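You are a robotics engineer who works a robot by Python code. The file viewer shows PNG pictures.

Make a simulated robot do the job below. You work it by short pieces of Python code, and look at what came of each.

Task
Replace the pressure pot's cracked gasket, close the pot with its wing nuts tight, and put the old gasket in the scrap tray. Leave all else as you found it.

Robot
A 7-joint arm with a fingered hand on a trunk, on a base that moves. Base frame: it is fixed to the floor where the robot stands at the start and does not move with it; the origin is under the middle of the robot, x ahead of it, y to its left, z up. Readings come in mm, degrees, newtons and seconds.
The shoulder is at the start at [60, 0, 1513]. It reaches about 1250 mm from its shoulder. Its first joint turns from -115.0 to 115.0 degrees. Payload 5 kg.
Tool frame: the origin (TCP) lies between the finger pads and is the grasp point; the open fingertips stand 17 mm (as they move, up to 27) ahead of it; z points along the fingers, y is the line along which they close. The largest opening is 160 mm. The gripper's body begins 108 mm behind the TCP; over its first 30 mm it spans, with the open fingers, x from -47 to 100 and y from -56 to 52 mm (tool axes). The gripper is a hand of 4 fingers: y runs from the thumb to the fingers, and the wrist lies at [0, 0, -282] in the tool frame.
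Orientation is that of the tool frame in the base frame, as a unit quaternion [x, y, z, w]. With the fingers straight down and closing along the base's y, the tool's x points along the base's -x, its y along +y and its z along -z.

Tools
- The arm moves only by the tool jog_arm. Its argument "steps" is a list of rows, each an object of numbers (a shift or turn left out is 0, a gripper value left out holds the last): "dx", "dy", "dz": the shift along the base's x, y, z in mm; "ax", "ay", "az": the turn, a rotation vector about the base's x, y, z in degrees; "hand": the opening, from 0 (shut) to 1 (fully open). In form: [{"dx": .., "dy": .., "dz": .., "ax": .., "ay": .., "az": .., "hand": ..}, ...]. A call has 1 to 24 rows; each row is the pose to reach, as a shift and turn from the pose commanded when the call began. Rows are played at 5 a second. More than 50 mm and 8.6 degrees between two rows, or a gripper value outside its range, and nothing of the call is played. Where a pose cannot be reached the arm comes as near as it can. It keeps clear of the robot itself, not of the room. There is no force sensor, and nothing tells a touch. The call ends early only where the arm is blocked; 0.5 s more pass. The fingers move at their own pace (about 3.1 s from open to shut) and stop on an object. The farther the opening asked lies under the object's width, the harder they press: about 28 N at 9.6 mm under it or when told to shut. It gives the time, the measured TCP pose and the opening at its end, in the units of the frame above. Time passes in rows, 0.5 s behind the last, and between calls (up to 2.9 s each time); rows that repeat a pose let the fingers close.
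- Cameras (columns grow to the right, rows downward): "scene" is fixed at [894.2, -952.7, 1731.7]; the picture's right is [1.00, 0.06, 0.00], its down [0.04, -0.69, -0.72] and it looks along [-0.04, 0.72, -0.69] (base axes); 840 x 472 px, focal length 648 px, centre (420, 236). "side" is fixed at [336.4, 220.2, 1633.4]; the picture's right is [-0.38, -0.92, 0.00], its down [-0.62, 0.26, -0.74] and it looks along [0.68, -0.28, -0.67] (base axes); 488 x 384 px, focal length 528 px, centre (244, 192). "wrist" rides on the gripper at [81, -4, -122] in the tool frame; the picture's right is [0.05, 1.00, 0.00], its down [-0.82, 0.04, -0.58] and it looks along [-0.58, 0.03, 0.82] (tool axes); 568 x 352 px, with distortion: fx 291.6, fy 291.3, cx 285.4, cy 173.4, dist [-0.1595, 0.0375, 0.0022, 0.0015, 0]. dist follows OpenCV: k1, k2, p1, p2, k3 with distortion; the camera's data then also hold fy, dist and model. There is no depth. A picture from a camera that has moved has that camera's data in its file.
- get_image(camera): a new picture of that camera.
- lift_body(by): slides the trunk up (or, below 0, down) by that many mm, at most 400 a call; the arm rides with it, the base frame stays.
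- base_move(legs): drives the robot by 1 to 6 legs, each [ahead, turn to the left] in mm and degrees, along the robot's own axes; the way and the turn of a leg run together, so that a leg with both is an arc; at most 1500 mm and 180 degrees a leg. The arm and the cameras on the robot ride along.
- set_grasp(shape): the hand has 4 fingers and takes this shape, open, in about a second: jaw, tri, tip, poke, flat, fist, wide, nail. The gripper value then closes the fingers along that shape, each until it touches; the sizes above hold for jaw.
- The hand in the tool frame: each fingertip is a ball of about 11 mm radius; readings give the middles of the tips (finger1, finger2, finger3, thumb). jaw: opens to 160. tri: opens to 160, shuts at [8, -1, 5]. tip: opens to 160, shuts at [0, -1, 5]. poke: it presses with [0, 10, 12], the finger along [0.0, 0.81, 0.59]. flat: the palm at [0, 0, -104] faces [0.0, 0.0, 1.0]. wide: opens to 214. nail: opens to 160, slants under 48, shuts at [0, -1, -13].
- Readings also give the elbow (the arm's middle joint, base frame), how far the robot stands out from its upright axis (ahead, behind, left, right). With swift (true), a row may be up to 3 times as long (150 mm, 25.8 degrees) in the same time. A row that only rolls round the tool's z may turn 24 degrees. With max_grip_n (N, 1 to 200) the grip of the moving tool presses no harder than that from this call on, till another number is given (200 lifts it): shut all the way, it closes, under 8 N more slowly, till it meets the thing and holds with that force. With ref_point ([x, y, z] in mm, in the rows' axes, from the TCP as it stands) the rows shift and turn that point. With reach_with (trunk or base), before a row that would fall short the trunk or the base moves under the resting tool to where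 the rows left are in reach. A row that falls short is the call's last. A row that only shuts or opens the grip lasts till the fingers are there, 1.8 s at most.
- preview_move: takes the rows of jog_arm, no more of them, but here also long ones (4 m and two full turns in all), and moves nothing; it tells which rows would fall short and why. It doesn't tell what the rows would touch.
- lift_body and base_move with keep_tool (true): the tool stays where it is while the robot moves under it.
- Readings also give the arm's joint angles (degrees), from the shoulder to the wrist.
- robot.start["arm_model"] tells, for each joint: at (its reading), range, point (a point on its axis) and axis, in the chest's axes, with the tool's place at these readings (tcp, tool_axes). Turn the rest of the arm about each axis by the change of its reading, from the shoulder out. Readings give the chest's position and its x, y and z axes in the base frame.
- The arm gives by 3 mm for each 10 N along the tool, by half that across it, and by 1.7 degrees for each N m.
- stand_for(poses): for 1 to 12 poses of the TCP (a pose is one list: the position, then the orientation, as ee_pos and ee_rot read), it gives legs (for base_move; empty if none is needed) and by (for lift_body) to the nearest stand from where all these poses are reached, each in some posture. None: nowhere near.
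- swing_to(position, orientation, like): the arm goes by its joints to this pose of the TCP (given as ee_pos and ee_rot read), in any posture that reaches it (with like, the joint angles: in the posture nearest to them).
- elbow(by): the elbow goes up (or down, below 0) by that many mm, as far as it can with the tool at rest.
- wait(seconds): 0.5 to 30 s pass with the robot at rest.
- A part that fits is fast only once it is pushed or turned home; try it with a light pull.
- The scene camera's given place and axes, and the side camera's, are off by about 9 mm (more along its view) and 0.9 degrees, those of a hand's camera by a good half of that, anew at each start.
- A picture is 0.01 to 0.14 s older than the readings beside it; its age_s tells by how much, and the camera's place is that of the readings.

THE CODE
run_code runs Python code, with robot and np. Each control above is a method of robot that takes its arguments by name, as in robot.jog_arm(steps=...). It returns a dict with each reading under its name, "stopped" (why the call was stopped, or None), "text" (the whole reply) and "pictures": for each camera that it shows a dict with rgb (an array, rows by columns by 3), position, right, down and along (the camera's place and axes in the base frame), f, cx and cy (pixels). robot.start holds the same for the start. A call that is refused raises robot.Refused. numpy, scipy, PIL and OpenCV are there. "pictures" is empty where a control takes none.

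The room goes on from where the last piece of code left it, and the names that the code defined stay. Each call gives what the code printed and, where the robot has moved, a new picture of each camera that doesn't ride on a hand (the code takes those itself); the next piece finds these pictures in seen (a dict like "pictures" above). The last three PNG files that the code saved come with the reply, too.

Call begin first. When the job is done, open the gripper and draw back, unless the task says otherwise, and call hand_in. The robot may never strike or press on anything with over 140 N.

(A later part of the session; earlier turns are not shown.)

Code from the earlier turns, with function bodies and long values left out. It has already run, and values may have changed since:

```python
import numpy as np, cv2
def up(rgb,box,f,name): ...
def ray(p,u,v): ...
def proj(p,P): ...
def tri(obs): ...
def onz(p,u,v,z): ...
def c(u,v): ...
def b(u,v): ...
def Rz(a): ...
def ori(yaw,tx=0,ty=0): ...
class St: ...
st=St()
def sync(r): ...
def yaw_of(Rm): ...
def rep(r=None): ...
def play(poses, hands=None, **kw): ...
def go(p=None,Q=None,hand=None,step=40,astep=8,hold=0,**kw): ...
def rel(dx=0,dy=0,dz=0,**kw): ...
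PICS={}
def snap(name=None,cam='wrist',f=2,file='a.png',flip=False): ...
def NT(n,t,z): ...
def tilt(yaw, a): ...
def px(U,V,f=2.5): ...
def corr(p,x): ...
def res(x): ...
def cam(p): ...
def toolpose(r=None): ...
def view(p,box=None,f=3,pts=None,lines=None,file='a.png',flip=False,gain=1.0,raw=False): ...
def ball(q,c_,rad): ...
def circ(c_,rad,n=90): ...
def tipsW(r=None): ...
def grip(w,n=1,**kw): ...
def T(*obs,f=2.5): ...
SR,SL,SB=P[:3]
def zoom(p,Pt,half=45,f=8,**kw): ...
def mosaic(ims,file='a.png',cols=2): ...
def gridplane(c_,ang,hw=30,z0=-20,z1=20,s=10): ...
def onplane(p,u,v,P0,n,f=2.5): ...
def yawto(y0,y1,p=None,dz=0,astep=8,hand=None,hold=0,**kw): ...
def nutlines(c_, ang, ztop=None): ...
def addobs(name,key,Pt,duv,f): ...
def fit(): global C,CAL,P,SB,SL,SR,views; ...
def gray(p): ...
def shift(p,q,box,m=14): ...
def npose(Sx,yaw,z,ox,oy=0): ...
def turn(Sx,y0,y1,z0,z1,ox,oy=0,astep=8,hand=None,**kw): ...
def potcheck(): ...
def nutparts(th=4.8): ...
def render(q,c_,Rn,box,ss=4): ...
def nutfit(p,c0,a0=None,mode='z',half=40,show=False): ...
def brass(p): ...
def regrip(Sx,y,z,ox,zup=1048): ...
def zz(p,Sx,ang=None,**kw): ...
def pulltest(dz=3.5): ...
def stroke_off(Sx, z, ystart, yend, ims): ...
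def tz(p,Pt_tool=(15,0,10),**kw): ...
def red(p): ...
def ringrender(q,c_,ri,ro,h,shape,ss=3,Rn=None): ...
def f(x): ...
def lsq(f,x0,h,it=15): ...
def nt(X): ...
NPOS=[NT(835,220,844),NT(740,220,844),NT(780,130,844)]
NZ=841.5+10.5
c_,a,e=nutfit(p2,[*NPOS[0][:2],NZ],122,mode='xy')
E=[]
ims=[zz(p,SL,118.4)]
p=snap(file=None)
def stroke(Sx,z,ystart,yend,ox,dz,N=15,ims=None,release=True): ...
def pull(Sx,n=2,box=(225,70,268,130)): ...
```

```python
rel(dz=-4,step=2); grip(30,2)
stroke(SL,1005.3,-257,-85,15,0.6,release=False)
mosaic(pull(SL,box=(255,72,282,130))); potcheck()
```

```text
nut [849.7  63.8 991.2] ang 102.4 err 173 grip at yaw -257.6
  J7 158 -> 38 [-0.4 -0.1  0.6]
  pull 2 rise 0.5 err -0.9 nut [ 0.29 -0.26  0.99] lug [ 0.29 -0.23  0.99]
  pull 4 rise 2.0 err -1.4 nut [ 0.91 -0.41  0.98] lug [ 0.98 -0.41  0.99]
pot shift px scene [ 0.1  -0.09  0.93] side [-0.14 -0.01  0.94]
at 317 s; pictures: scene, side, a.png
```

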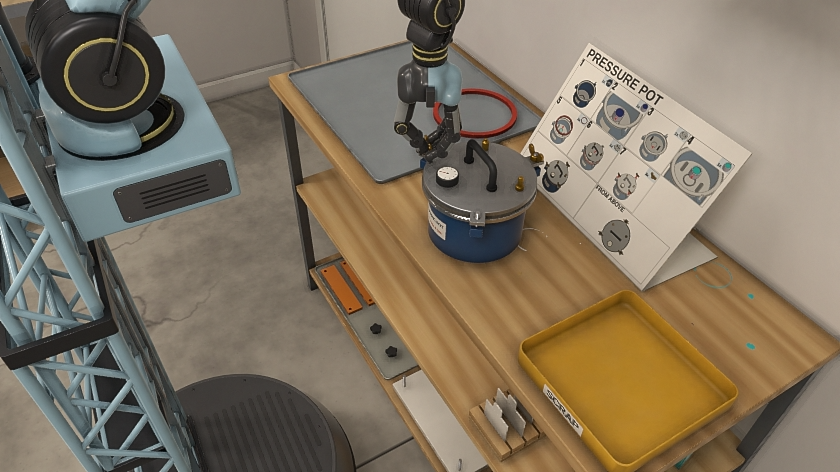

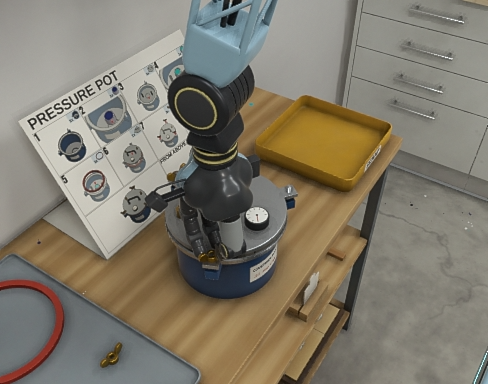

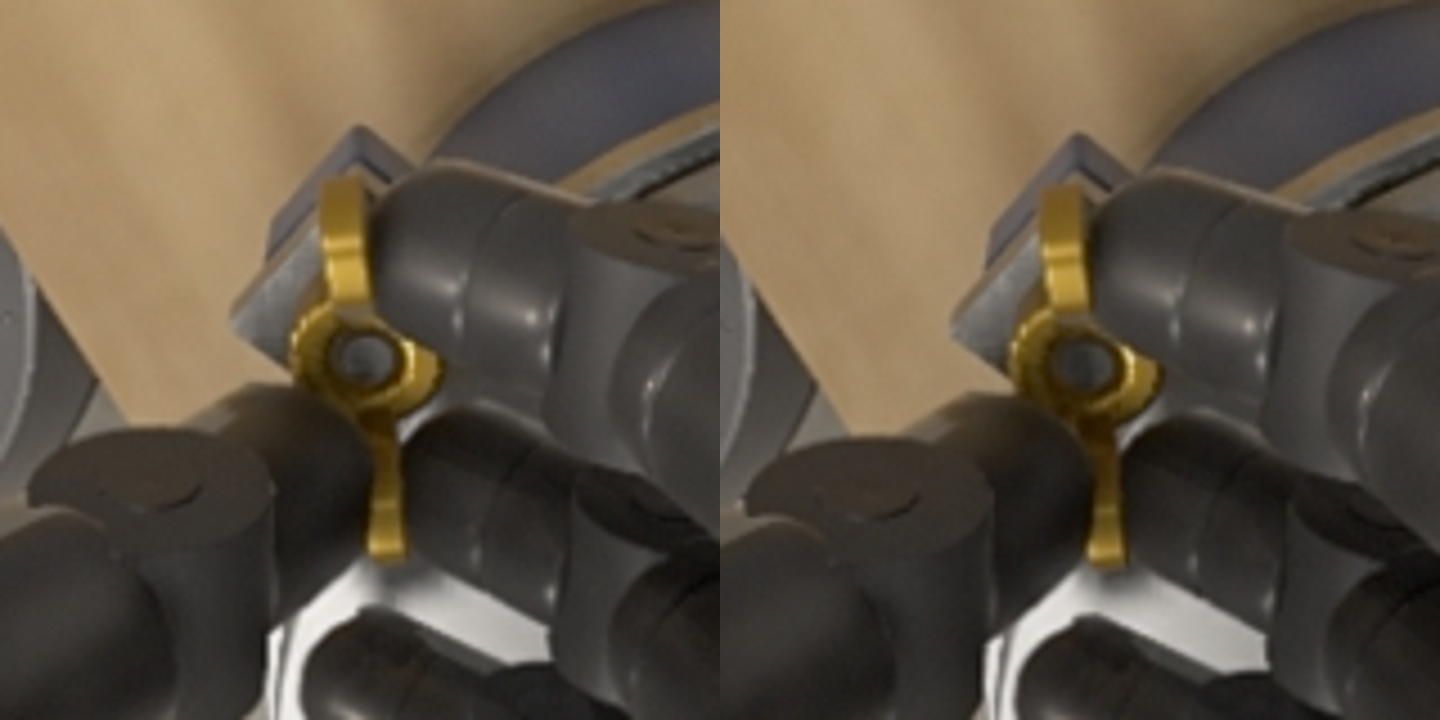

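```python
rel(dz=-4,step=2); grip(30,2)
stroke(SL,1005.6,-257,-92,15,0.4,release=True)
p=snap(file=None); c_,a,e=nutfit(p,SL); print(c_,a,e)
turn(SL,-92,a-180,1005.6,1005.6,15); grip(0,2,max_grip_n=15); rep()
mosaic(pull(SL,n=2,box=(255,72,282,130))); potcheck()
```

```text
nut [850.   63.8 988.6] ang 105.7 err 185 grip at yaw -254.3
  J7 157 -> 46 [-0.5 -1.8 -0.3]
[849.55348904  63.69325333 992.41708126] 94.25527298315188 170.30584458444827
t 335.8 pos [850.9, 49.6, 1006.7] err [0.6 0.9 1.1] yaw -86.1 rerr [-0.2 -0.3 -0.4] w 2.8 J [-2.2, 36.5, 3.6, 127.7, -9.0, 16.0, 41.7]  
  pull 2 rise 0.6 err -0.3 nut [ 0.71 -0.24  0.98] lug [ 0.68 -0.29  0.99]
  pull 4 rise -0.1 err -3.0 nut [ 0.54 -1.01  0.93] lug [ 0.93 -0.94  0.98]
pot shift px scene [ 0.09 -0.08  0.94] side [-0.13 -0.01  0.94]
at 338 s; pictures: scene, side, a.png
```

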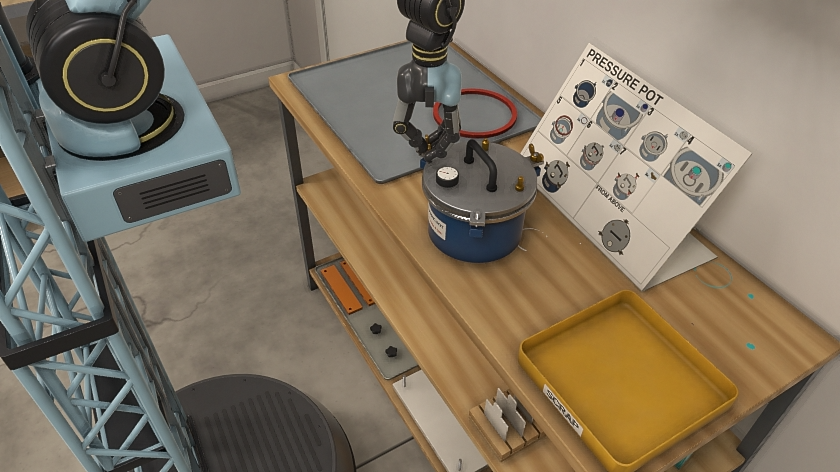

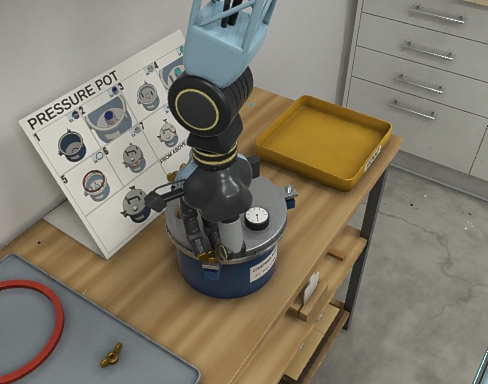

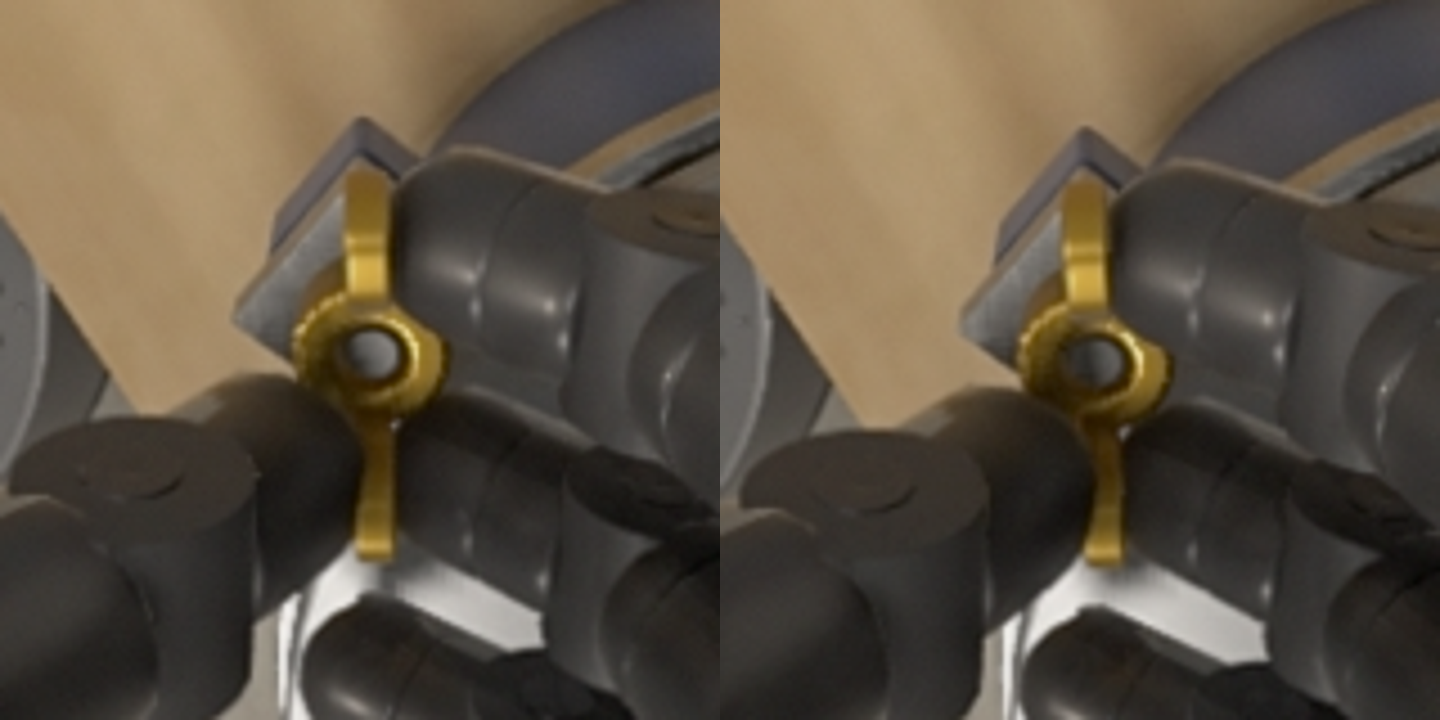

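```python
rel(dz=-4,step=2); grip(30,2)
stroke(SL,1005.6,-257,-92,15,0.4,release=True)
p=snap(file=None); c_,a,e=nutfit(p,SL); print(c_,a,e); i0=zz(p,SL)
turn(SL,-92,a-180,1005.6,1005.6,15); grip(0,2,max_grip_n=15); rep()
mosaic([i0]+pull(SL,n=2,box=(255,72,282,130))); potcheck()
```

```text
nut [849.6  63.7 990.5] ang 100.8 err 152 grip at yaw -259.2
  J7 159 -> 40 [ 0.8 -1.1  0.4]
[848.97495975  63.6832751  992.52884945] 91.16287227942922 167.05803030769857
t 357.7 pos [848.0, 47.8, 1005.2] err [-1.5 -0.9 -0.4] yaw -89.4 rerr [-0.1 -0.2 -0.5] w 0.6 J [-5.1, 36.4, 0.3, 128.0, -1.3, 15.5, 37.9]  
  pull 2 rise 0.5 err -1.9 nut [ 0.2  -0.36  0.99] lug [ 0.19 -0.44  0.99]
  pull 4 rise 2.0 err -2.4 nut [-0.65 -1.12  0.9 ] lug [-0.07 -1.12  0.98]
pot shift px scene [ 0.09 -0.09  0.93] side [-0.16 -0.01  0.95]
at 360 s; pictures: scene, side, a.png
```

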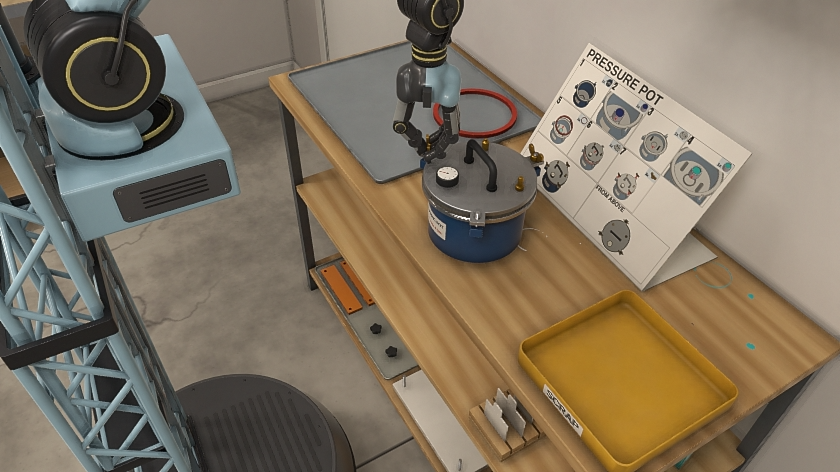

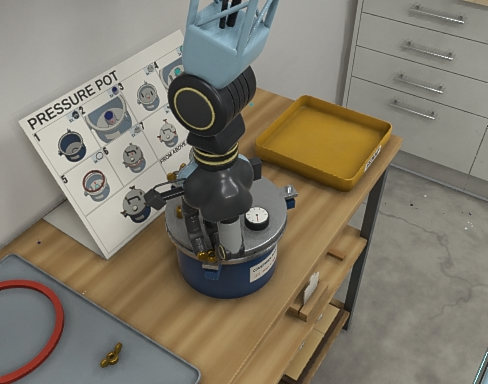

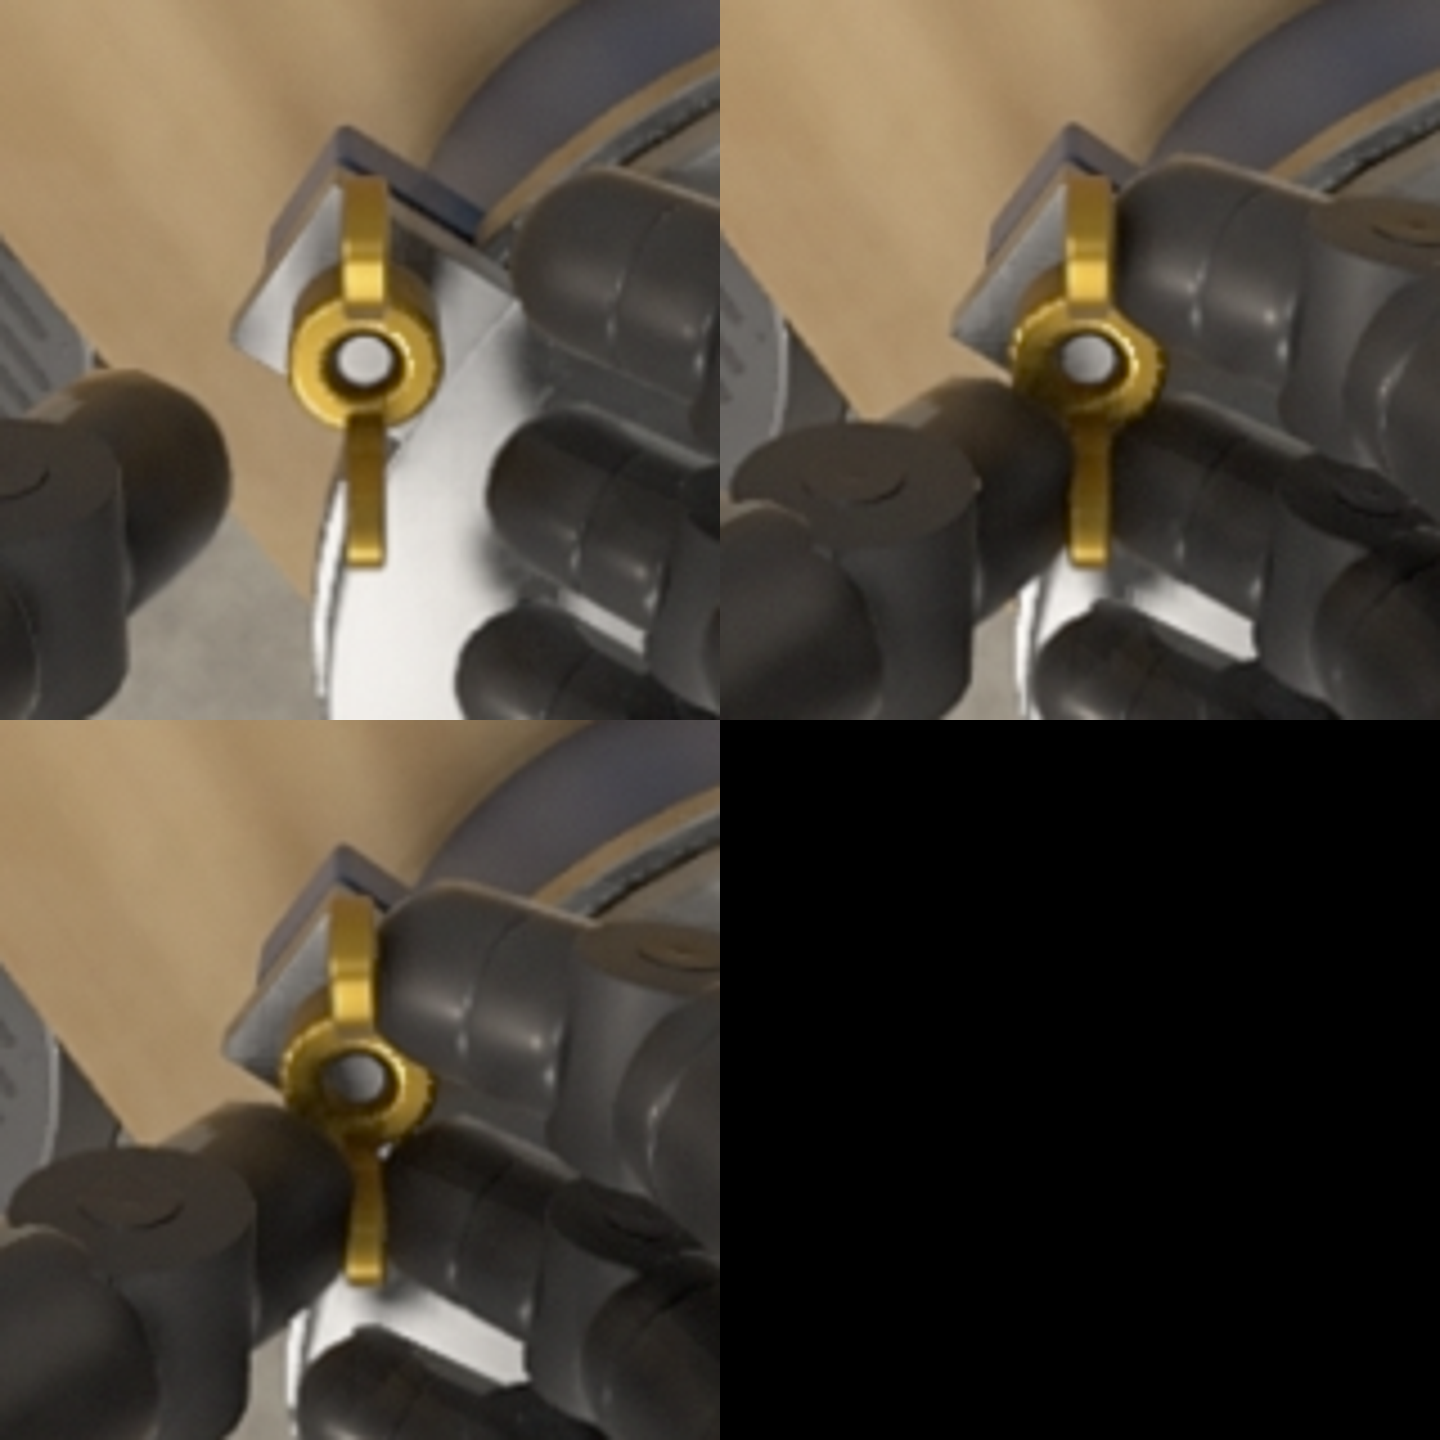

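```python
rel(dz=-4,step=2); grip(30,2); robot.wait(seconds=0.5)
p=snap(file=None); c_,a,e=nutfit(p,SL); print(c_,a,e,proj(cam(p),c_))
def intool(X):
    p0,Q=toolpose(); return Q.inv().apply(np.array(X)-p0)
print('nut in tool',intool(c_).round(1))
CAMT=None
def toolcam():
    p=cam(snap(file=None)); p0,Q=toolpose(); q=dict(p); q['position']=Q.inv().apply(p['position']-p0)
    for k in ('right','down','along'): q[k]=Q.inv().apply(p[k])
    return q
CT=toolcam(); print(CT['position'],CT['along'],CT['right'])
def tool_xy(u,v,z):
    o,d=ray(CT,u,v); return o+d*(z-o[2])/d[2]
print('held nut',tool_xy(*px(712,319),12))
mosaic([view(PICS['held1'],(245,80,325,180),8,file=None),view(p,(245,80,325,180),8,file=None)])
```

```text
[849.27368609  63.69467162 989.34531721] 96.0724193344113 146.25605897956967 [[288.88198132 128.89662241]]
nut in tool [15.4 -0.2 16.7]
[  87.39943657   -5.00487848 -128.35983439] [-0.57537564  0.02654923  0.81745826] [0.06122071 0.99806716 0.01067577]
held nut [18.55926409 -2.76927704 12.        ]
at 363 s; pictures: scene, side, a.png
```

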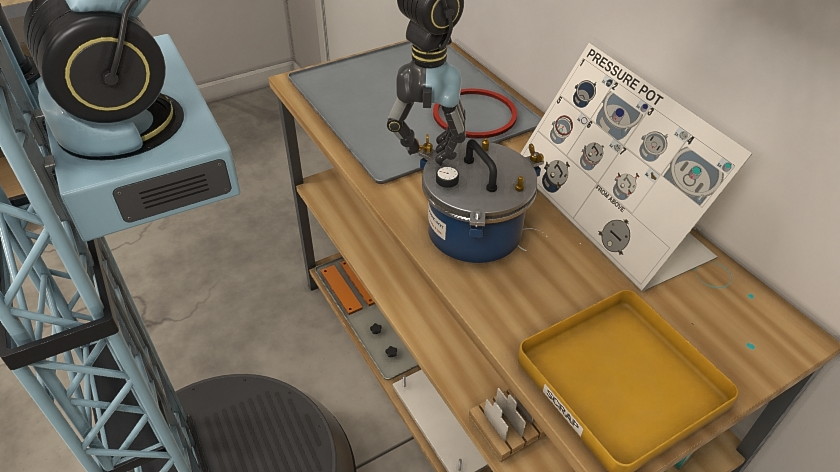

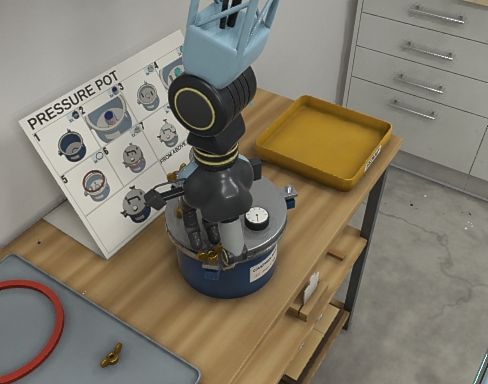

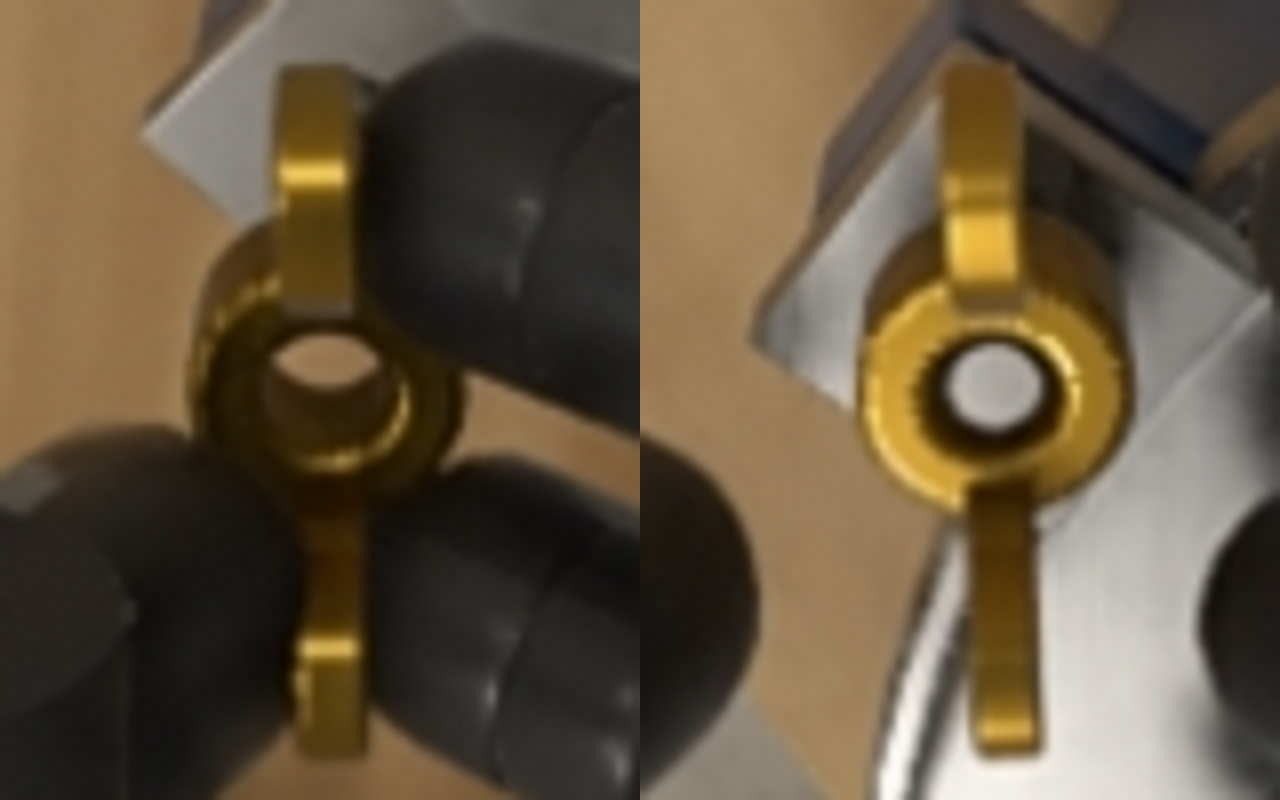

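```python
go(*npose(SL,a-180-4,1005.6,15,-2),hold=1); st.yaw=a-184
grip(0,2,max_grip_n=10); rep()
mosaic(pull(SL,n=3,box=(255,72,282,130))); potcheck()
```

```text
t 365.2 pos [851.6, 49.3, 1006.7] err [-0.1  0.5  1.1] yaw -88.5 rerr [-0.1 -0.2 -0.5] w 2.9 J [-4.8, 36.4, 0.4, 127.7, -1.7, 15.7, 37.1]  
  pull 2 rise 0.6 err -0.3 nut [-0.08 -0.16  0.99] lug [-0.03 -0.16  0.99]
  pull 4 rise 0.6 err -2.3 nut [-0.91 -0.99  0.96] lug [-0.79 -0.78  0.98]
  pull 6 rise 3.8 err -1.1 nut [-2.   -2.36  0.85] lug [-1.32 -1.98  0.92]
pot shift px scene [ 0.09 -0.08  0.93] side [-0.13  0.04  0.94]
at 368 s; pictures: scene, side, a.png
```

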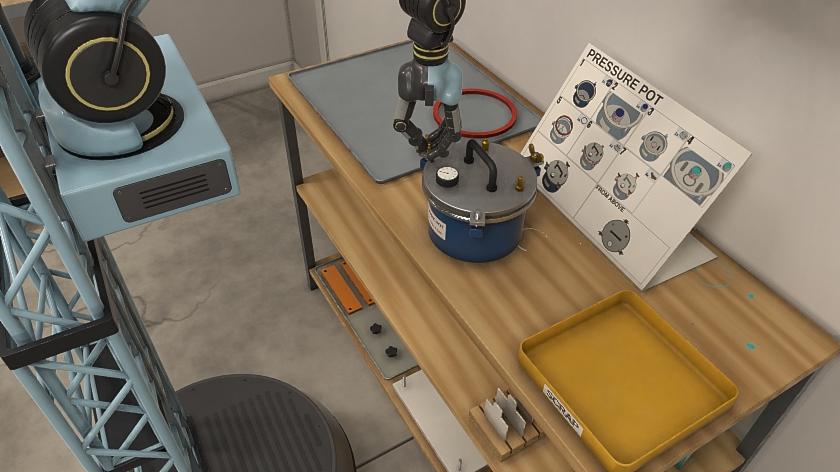

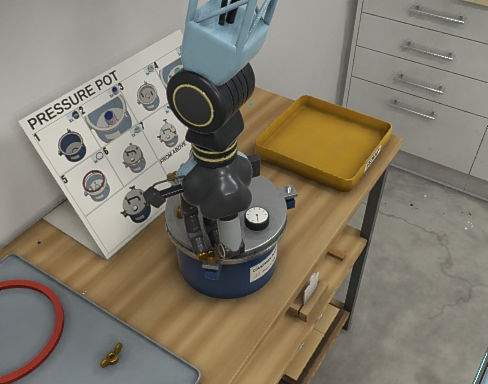

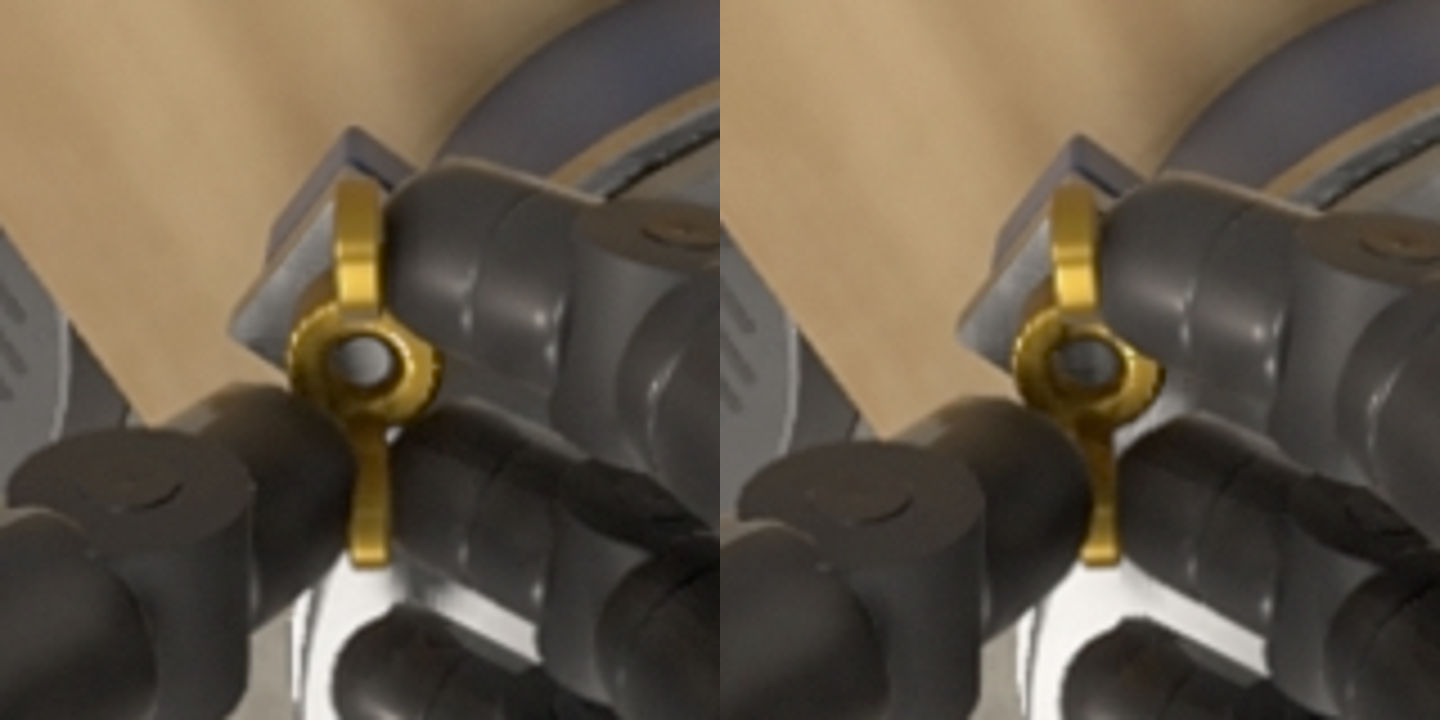

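```python
grip(30,2); rel(dz=-4)
stroke(SL,1005.8,-257,-90,15,0.4,release=False)
mosaic(pull(SL,n=2,box=(255,72,282,130))); potcheck()
```

```text
nut [849.7  63.7 991.6] ang 98.3 err 172 grip at yaw -261.7
  J7 160 -> 36 [-0.1 -0.2 -0.3]
  pull 2 rise 2.8 err 0.5 nut [-0.21 -0.13  0.98] lug [-0.12 -0.45  0.98]
  pull 4 rise 3.8 err -0.5 nut [-0.57 -0.14  0.94] lug [-0.37 -0.53  0.94]
pot shift px scene [ 0.08 -0.08  0.93] side [-0.16  0.02  0.95]
at 386 s; pictures: scene, side, a.png
```

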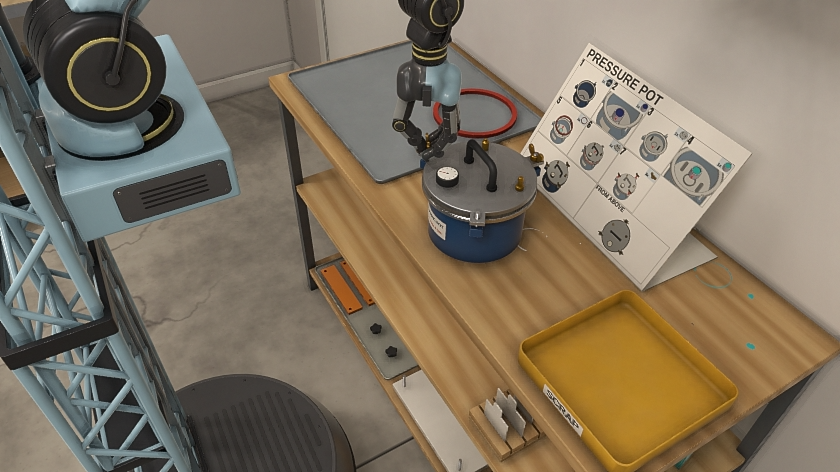

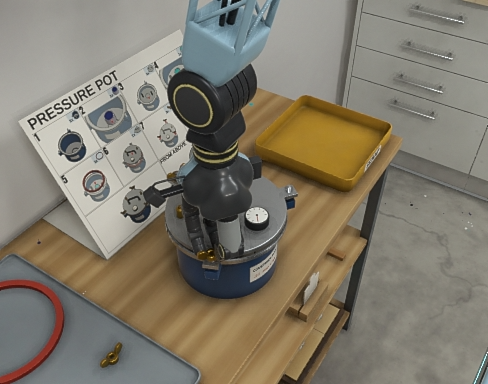

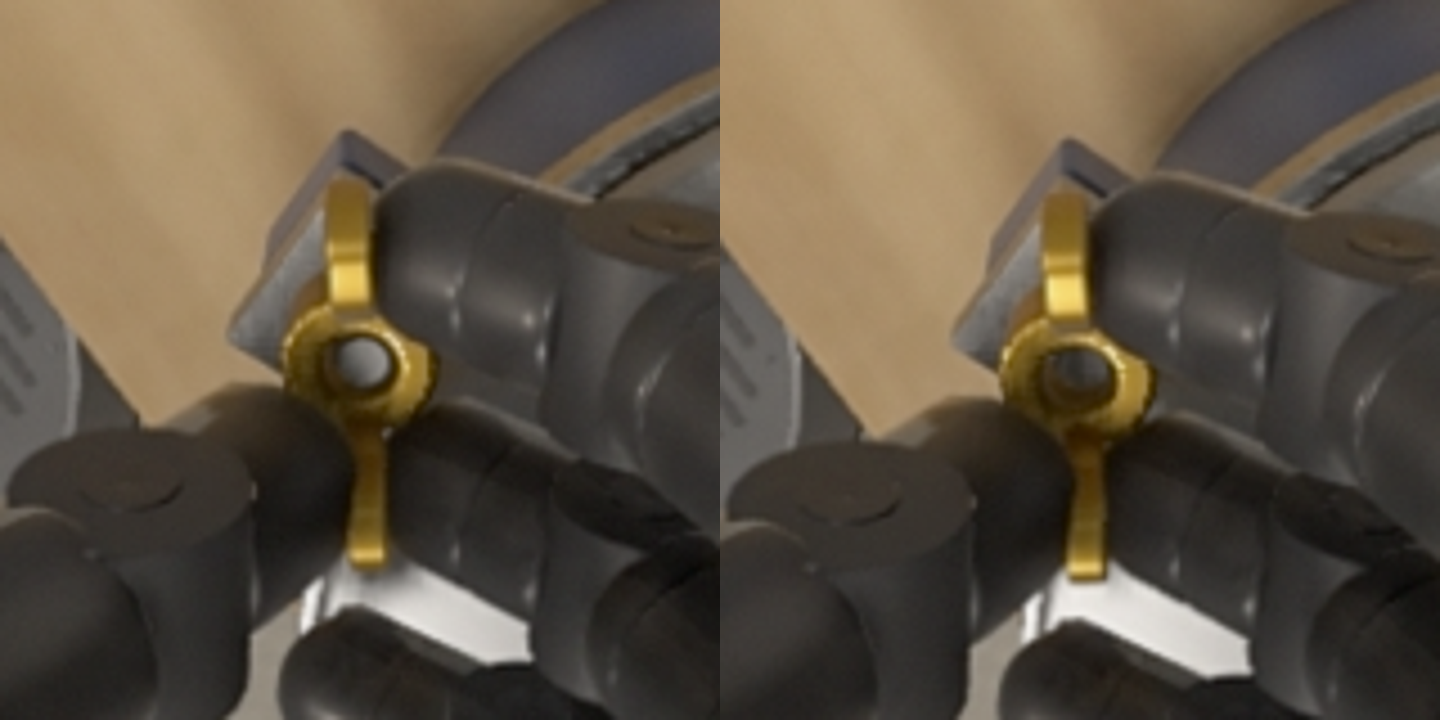

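```python
rel(dz=10,step=2,hold=1); p1=snap(file=None); i1=tz(p1); rep()
rel(dz=25,step=8,hold=1); p2=snap('held2',file=None); i2=tz(p2); print(shift(p1,p2,(272,90,300,140)),shift(PICS['held1'],p2,(272,90,300,140)))
mosaic([i1,i2])
```

```text
t 387.0 pos [849.3, 49.2, 1019.8] err [ 0.1  0.5 -0.4] yaw -90.5 rerr [ 0.1 -0.1 -0.5] w 0.0 J [-6.2, 34.6, -1.0, 128.1, 1.9, 17.1, 36.0]  
[-0.02 -0.    0.93] [-3.    1.14  0.6 ]
at 388 s; pictures: scene, side, a.png
```

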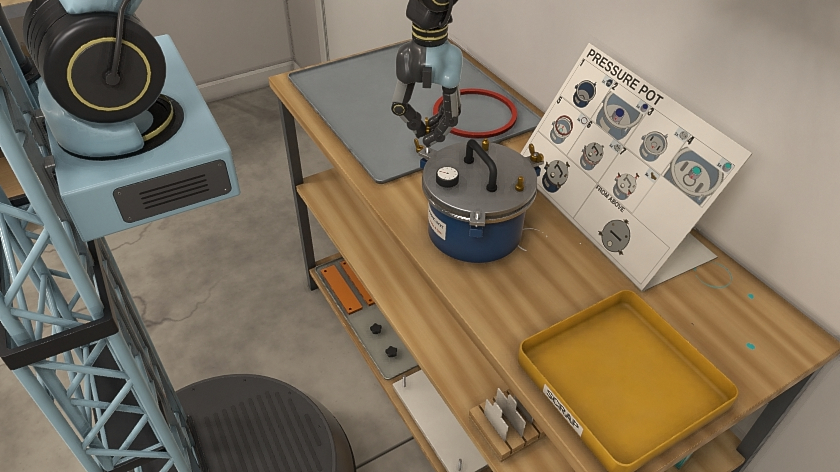

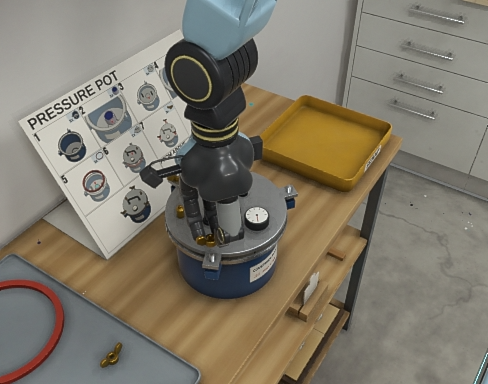

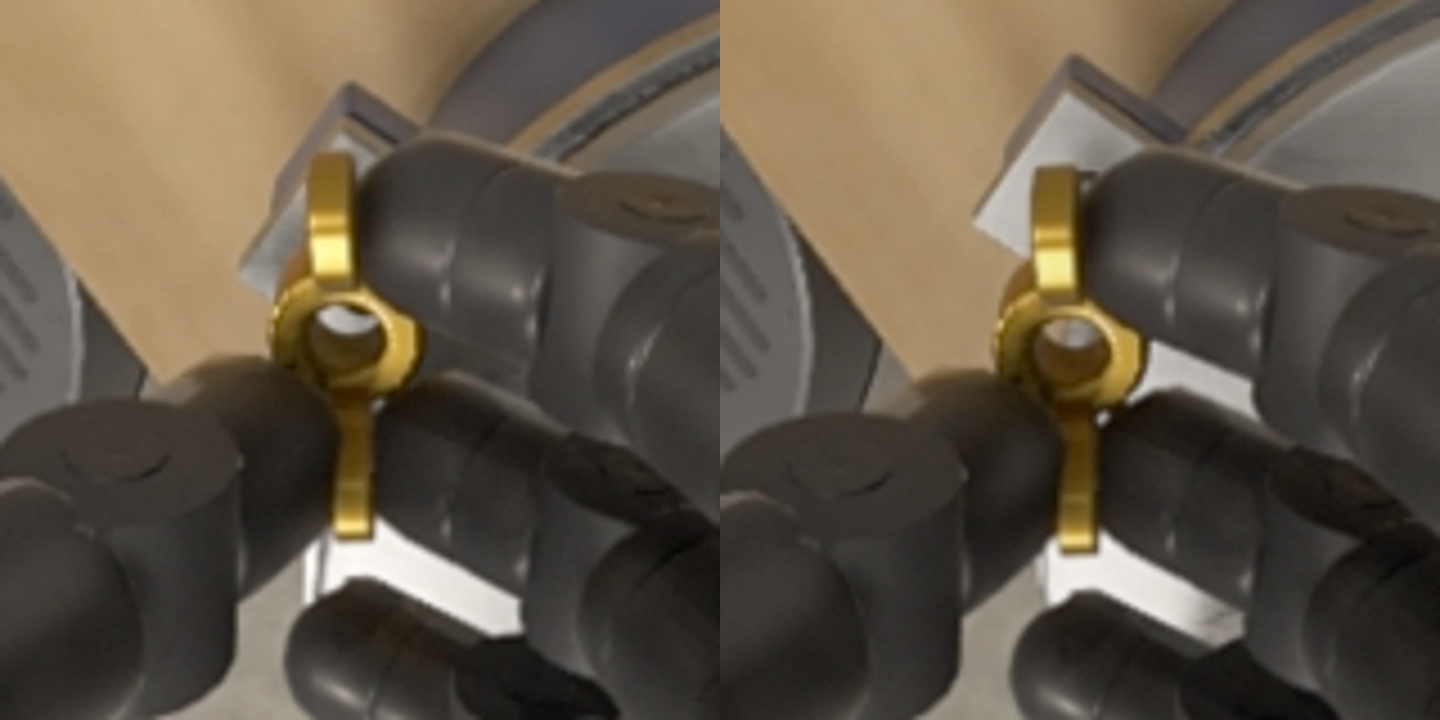

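```python
def setdown(i,yaw=-58,zc=863.3):
    go([st.p[0],st.p[1],1075],step=20)
    go(*npose(NPOS[i],yaw,1075,15),step=30); st.yaw=yaw
    go(*npose(NPOS[i],yaw,885,15),step=25); go(*npose(NPOS[i],yaw,870,15),step=8,hold=1); rep()
    ref=snap(file=None)
    for z in (866,zc+1,zc-0.5):
        go(*npose(NPOS[i],yaw,z,15),hold=2); p=snap(file=None); sn=shift(ref,p,(272,90,300,140),m=6)
        print(z,(np.array(st.r['ee_pos'])-st.p).round(1),'nut',sn)
        if np.hypot(*sn[:2])>0.4: break
    i1=tz(p); grip(10,2); grip(28,2)
    rel(dz=40,step=10,hold=1); p2=snap('n%d'%i,file=None)
    c_,a,e=nutfit(p2,[*NPOS[i][:2],NZ],yaw+180,mode='xy'); print(c_.round(1),a,e); NPOS[i]=c_
    mosaic([i1,zz(p2,c_,a)])
setdown(1)
```

```text
t 393.6 pos [752.6, 188.5, 870.1] err [-0.6 -0.1  0.1] yaw -58.3 rerr [ 0.2  0.  -0.3] w 0.5 J [-22.6, 53.8, 1.3, 118.6, -7.1, 7.6, 30.6]  
866 [ 0.8 -0.1 -0.4] nut [0.03 0.06 0.99]
864.3 [-0.3  0.5  1. ] nut [0.04 0.07 0.99]
862.8 [ 1.1 -0.5 -1. ] nut [0.59 0.08 0.96]
[744.  202.8 852. ] 128.1026568163614 208.13483441027566
at 401 s; pictures: scene, side, a.png
```

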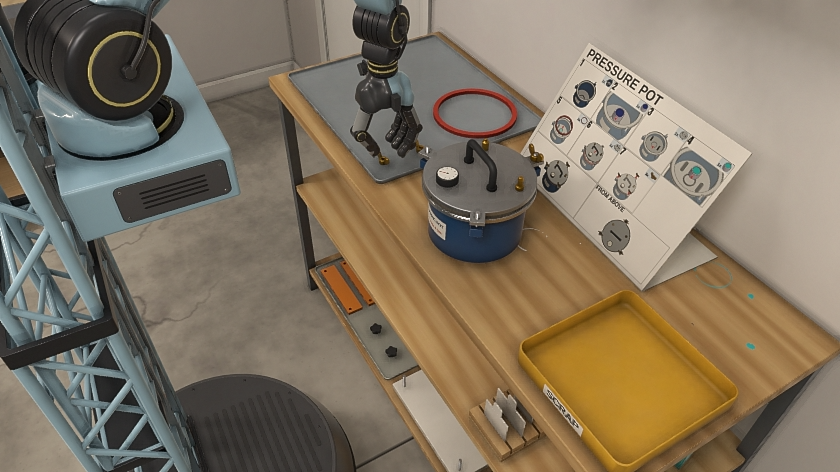

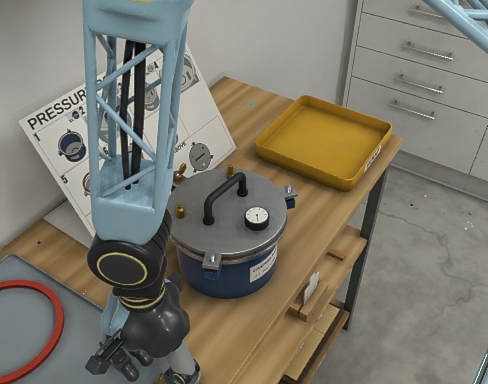

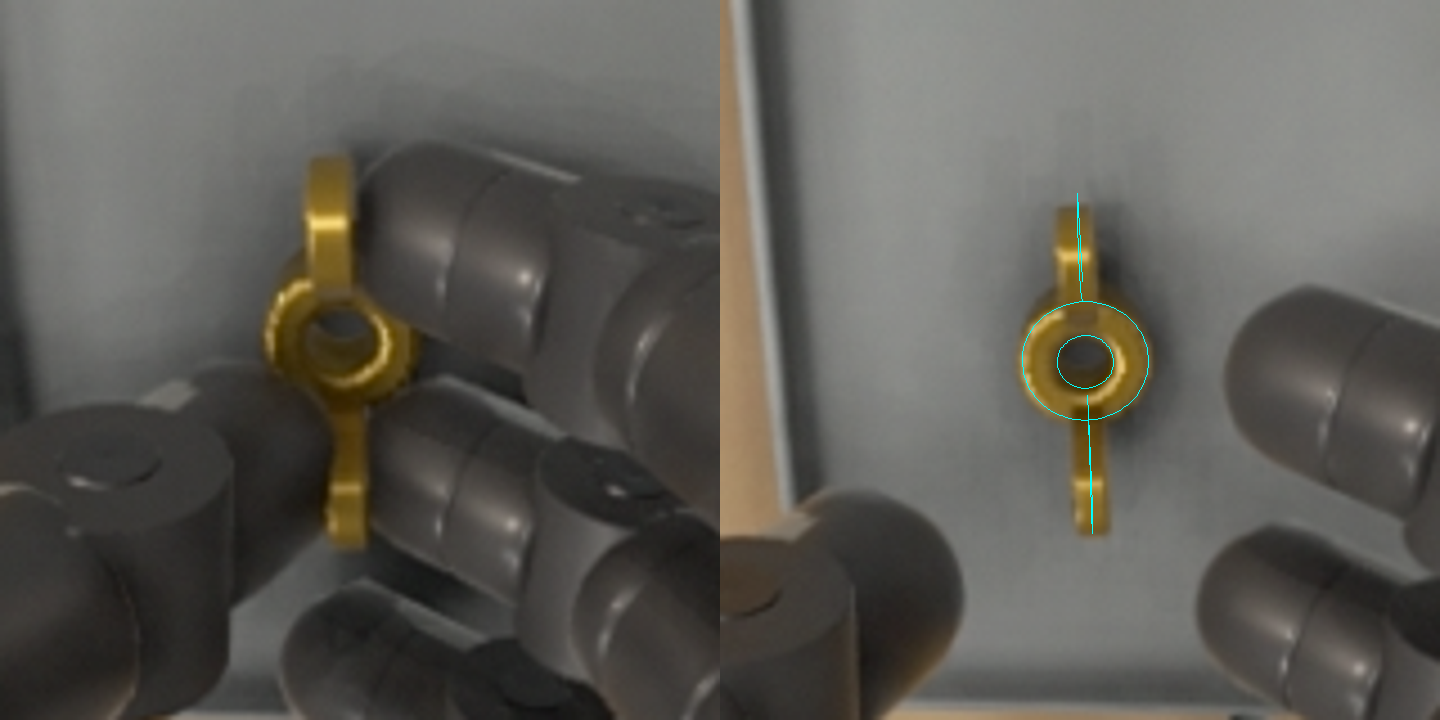

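```python
go([st.p[0],st.p[1],1080]); go(*npose(SB,-58,1080,0)); st.yaw=-58; E=[]
for y in (30,110,-60,-241.6):
    yawto(st.yaw,y,astep=20,hold=1); rep(); E.append(np.array(st.r['ee_pos'])-st.p)
grip(30)
go(*npose(SB,-241.6,1030,15),step=20,hold=1); rep(); E.append(np.array(st.r['ee_pos'])-st.p); print(np.mean(E,0))
p=snap('b0',file=None); print(nutfit(p,SB,118)); i1=zz(p,SB,118.4)
go(*npose(SB,-241.6,1004,15),step=8,hold=1); rep(); st.ox=15
p=snap('b1',file=None); print(nutfit(p,SB,118)); mosaic([i1,zz(p,SB,118.4)]); view(p,f=2,file='b.png')
```

```text
t 407.1 pos [1055.2, 57.3, 1080.4] err [-0.5 -0.2  0.4] yaw 29.8 rerr [-0.1 -0.1 -0.2] w 28.3 J [25.1, 43.9, 28.0, 101.1, -29.1, 42.4, -69.6]  
t 408.4 pos [1055.3, 58.3, 1080.2] err [-0.4  0.8  0.2] yaw 110.0 rerr [ 0.3 -0.   0. ] w 28.3 J [37.3, 50.5, 46.2, 101.2, -46.8, 49.5, -137.1]  
t 410.7 pos [1055.7, 56.8, 1078.9] err [-0.  -0.7 -1.1] yaw -60.7 rerr [ 0.1 -0.1 -0.7] w 28.3 J [9.6, 40.6, 6.5, 101.1, -6.6, 38.7, 3.1]  
t 413.8 pos [1055.3, 56.7, 1079.4] err [-0.4 -0.8 -0.6] yaw 118.2 rerr [ 0.3 -0.  -0.2] w 28.3 J [-22.2, 46.8, -37.5, 101.3, 38.8, 45.4, 148.9]  
t 415.6 pos [1047.8, 71.2, 1029.5] err [-0.8  0.5 -0.5] yaw 118.3 rerr [ 0.1  0.1 -0.1] w 30.3 J [-21.6, 50.5, -34.7, 101.1, 41.3, 41.9, 148.2]  
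[-0.42956458 -0.09432992 -0.32      ]
(array([1055.81145117,   57.57449942,  992.21668859]), np.float64(118.76407232427947), np.float64(223.48624549772984))
t 417.0 pos [1049.3, 68.3, 1003.7] err [ 0.7 -2.4 -0.3] yaw 118.4 rerr [0.1 0.1 0. ] w 30.3 J [-20.5, 52.6, -33.2, 100.8, 42.8, 40.0, 147.0]  
(array([1054.56990822,   56.80143702,  987.45841354]), np.float64(118.87182298524579), np.float64(232.90961978354306))
at 417 s; pictures: scene, side, a.png, b.png
```

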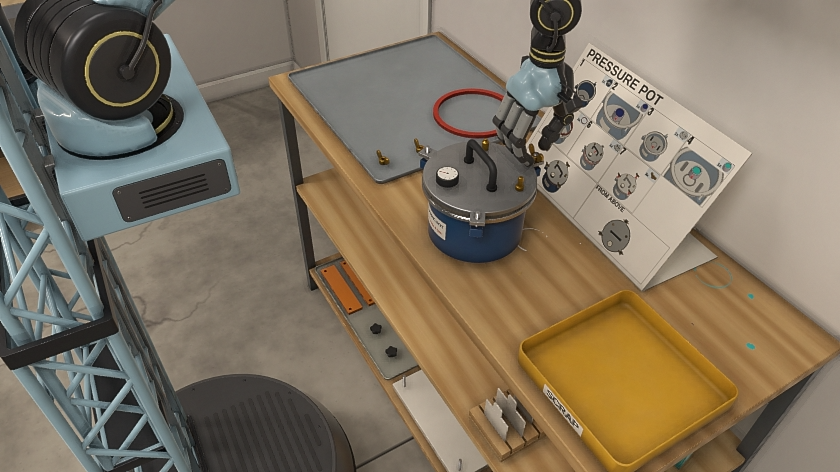

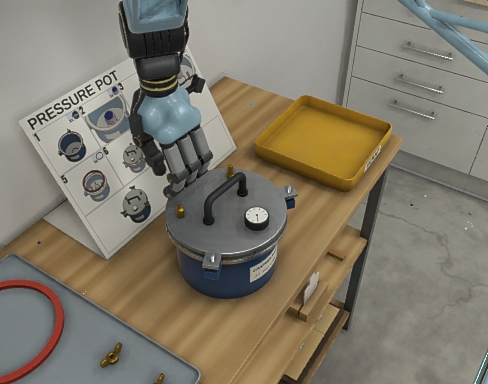

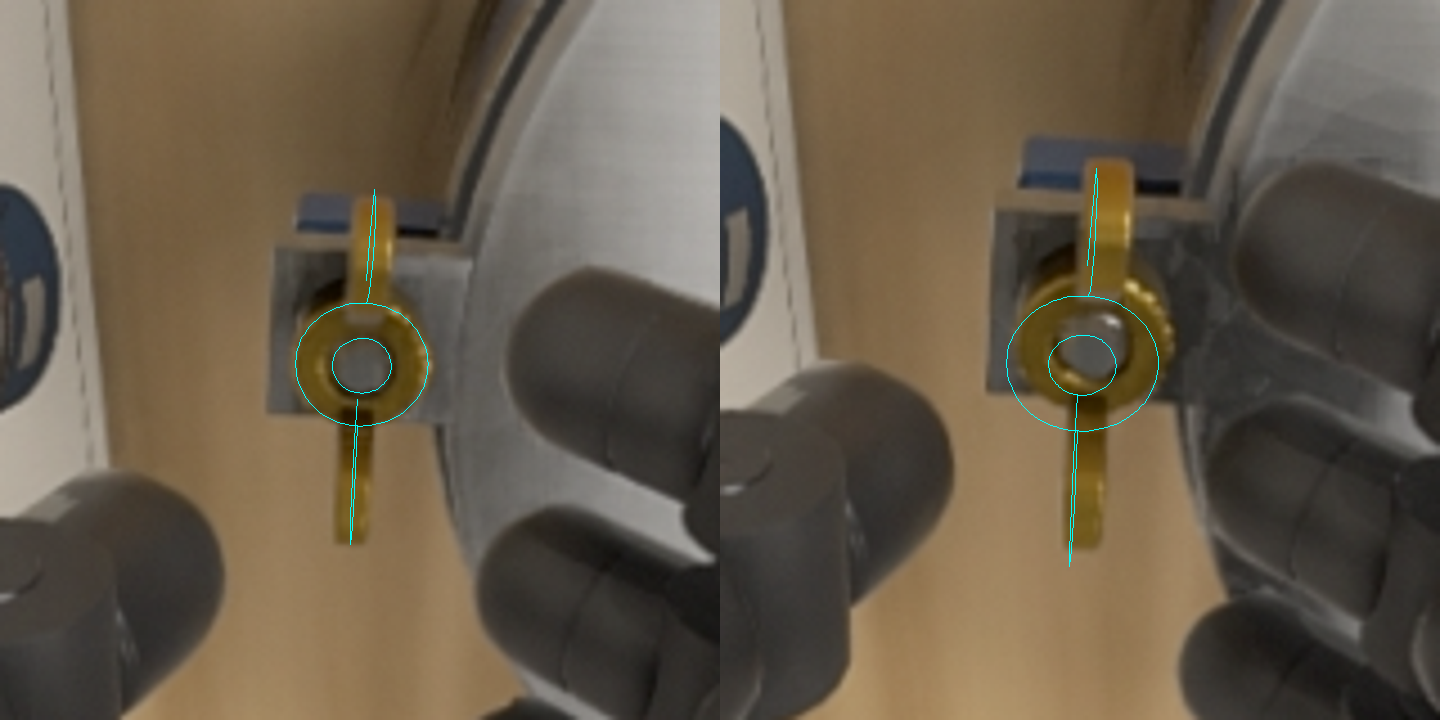

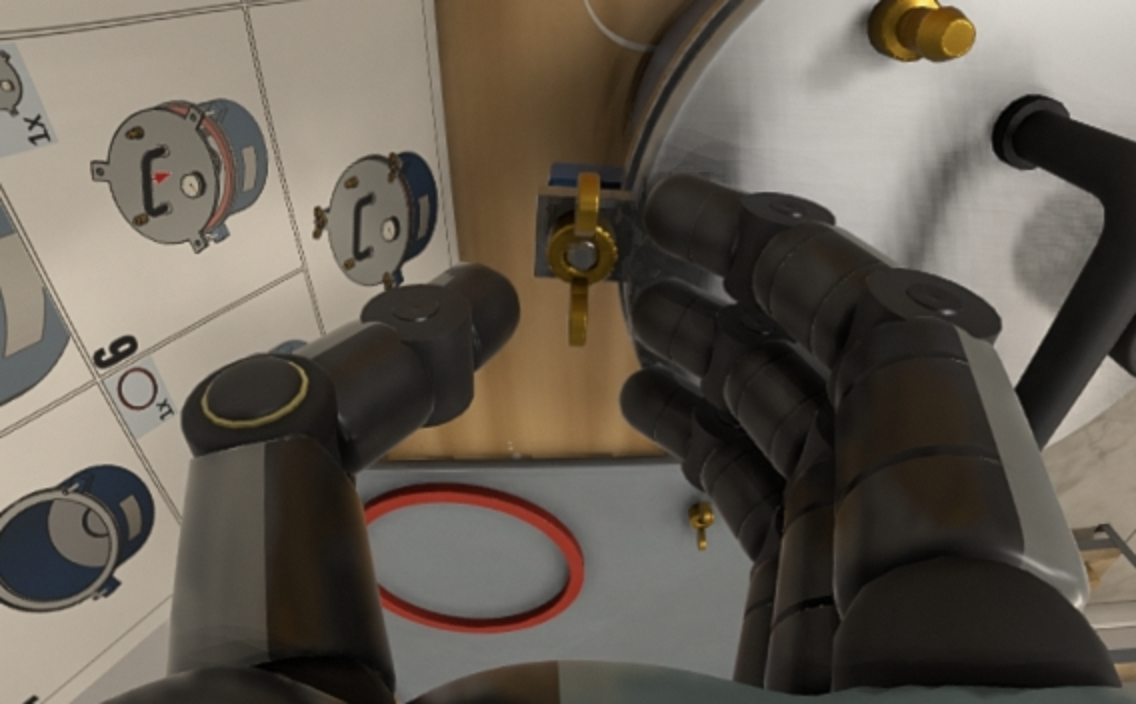

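```python
grip(0,3,max_grip_n=20)
turn(SB,-241.6,-211.6,1004,1004.1,15,astep=4); turn(SB,-211.6,110,1004.1,1004.9,15,astep=7); rep(); grip(30,2); potcheck()
ims=[]
stroke(SB,1004.7,-241.6,110,15,0.8,ims=ims); potcheck()
stroke(SB,1005.3,-241.6,110,15,0.8,ims=ims); potcheck()
stroke(SB,1005.8,-241.6,-100,15,0.2,ims=ims,release=False); potcheck()
mosaic(ims[-2:]+pull(SB,n=2))
```

```text
t 431.2 pos [1049.1, 70.8, 1004.5] err [-1.5 -0.8 -0.4] yaw 109.8 rerr [ 0.   0.3 -0.2] w 0.0 J [35.8, 58.2, 45.9, 100.4, -55.9, 47.4, -130.0]  
pot shift px scene [ 0.13 -0.05  0.93] side [-0.12 -0.05  0.94]
nut [1054.7   57.1  990.7] ang 118.0 err 195 grip at yaw -242.0
  J7 150 -> -129 [-1.7  0.2  0. ]
pot shift px scene [ 0.15 -0.06  0.93] side [-0.14  0.05  0.94]
nut [1055.3   57.3  994. ] ang 114.2 err 193 grip at yaw -245.8
  J7 156 -> -127 [-0.1 -1.2  0.6]
pot shift px scene [ 0.17 -0.07  0.93] side [-0.15  0.04  0.94]
nut [1055.3   57.3  992.8] ang 114.3 err 164 grip at yaw -245.7
  J7 158 -> 46 [-1.2 -2.8  0.3]
pot shift px scene [ 0.19 -0.08  0.93] side [-0.16  0.03  0.94]
  pull 2 rise 0.0 err -1.7 nut [ 0.09 -0.19  0.98] lug [ 0.2  -0.44  1.  ]
  pull 4 rise 2.8 err -0.9 nut [ 0.05 -0.2   0.95] lug [ 0.7  -0.7   0.99]
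at 495 s; pictures: scene, side, a.png
```

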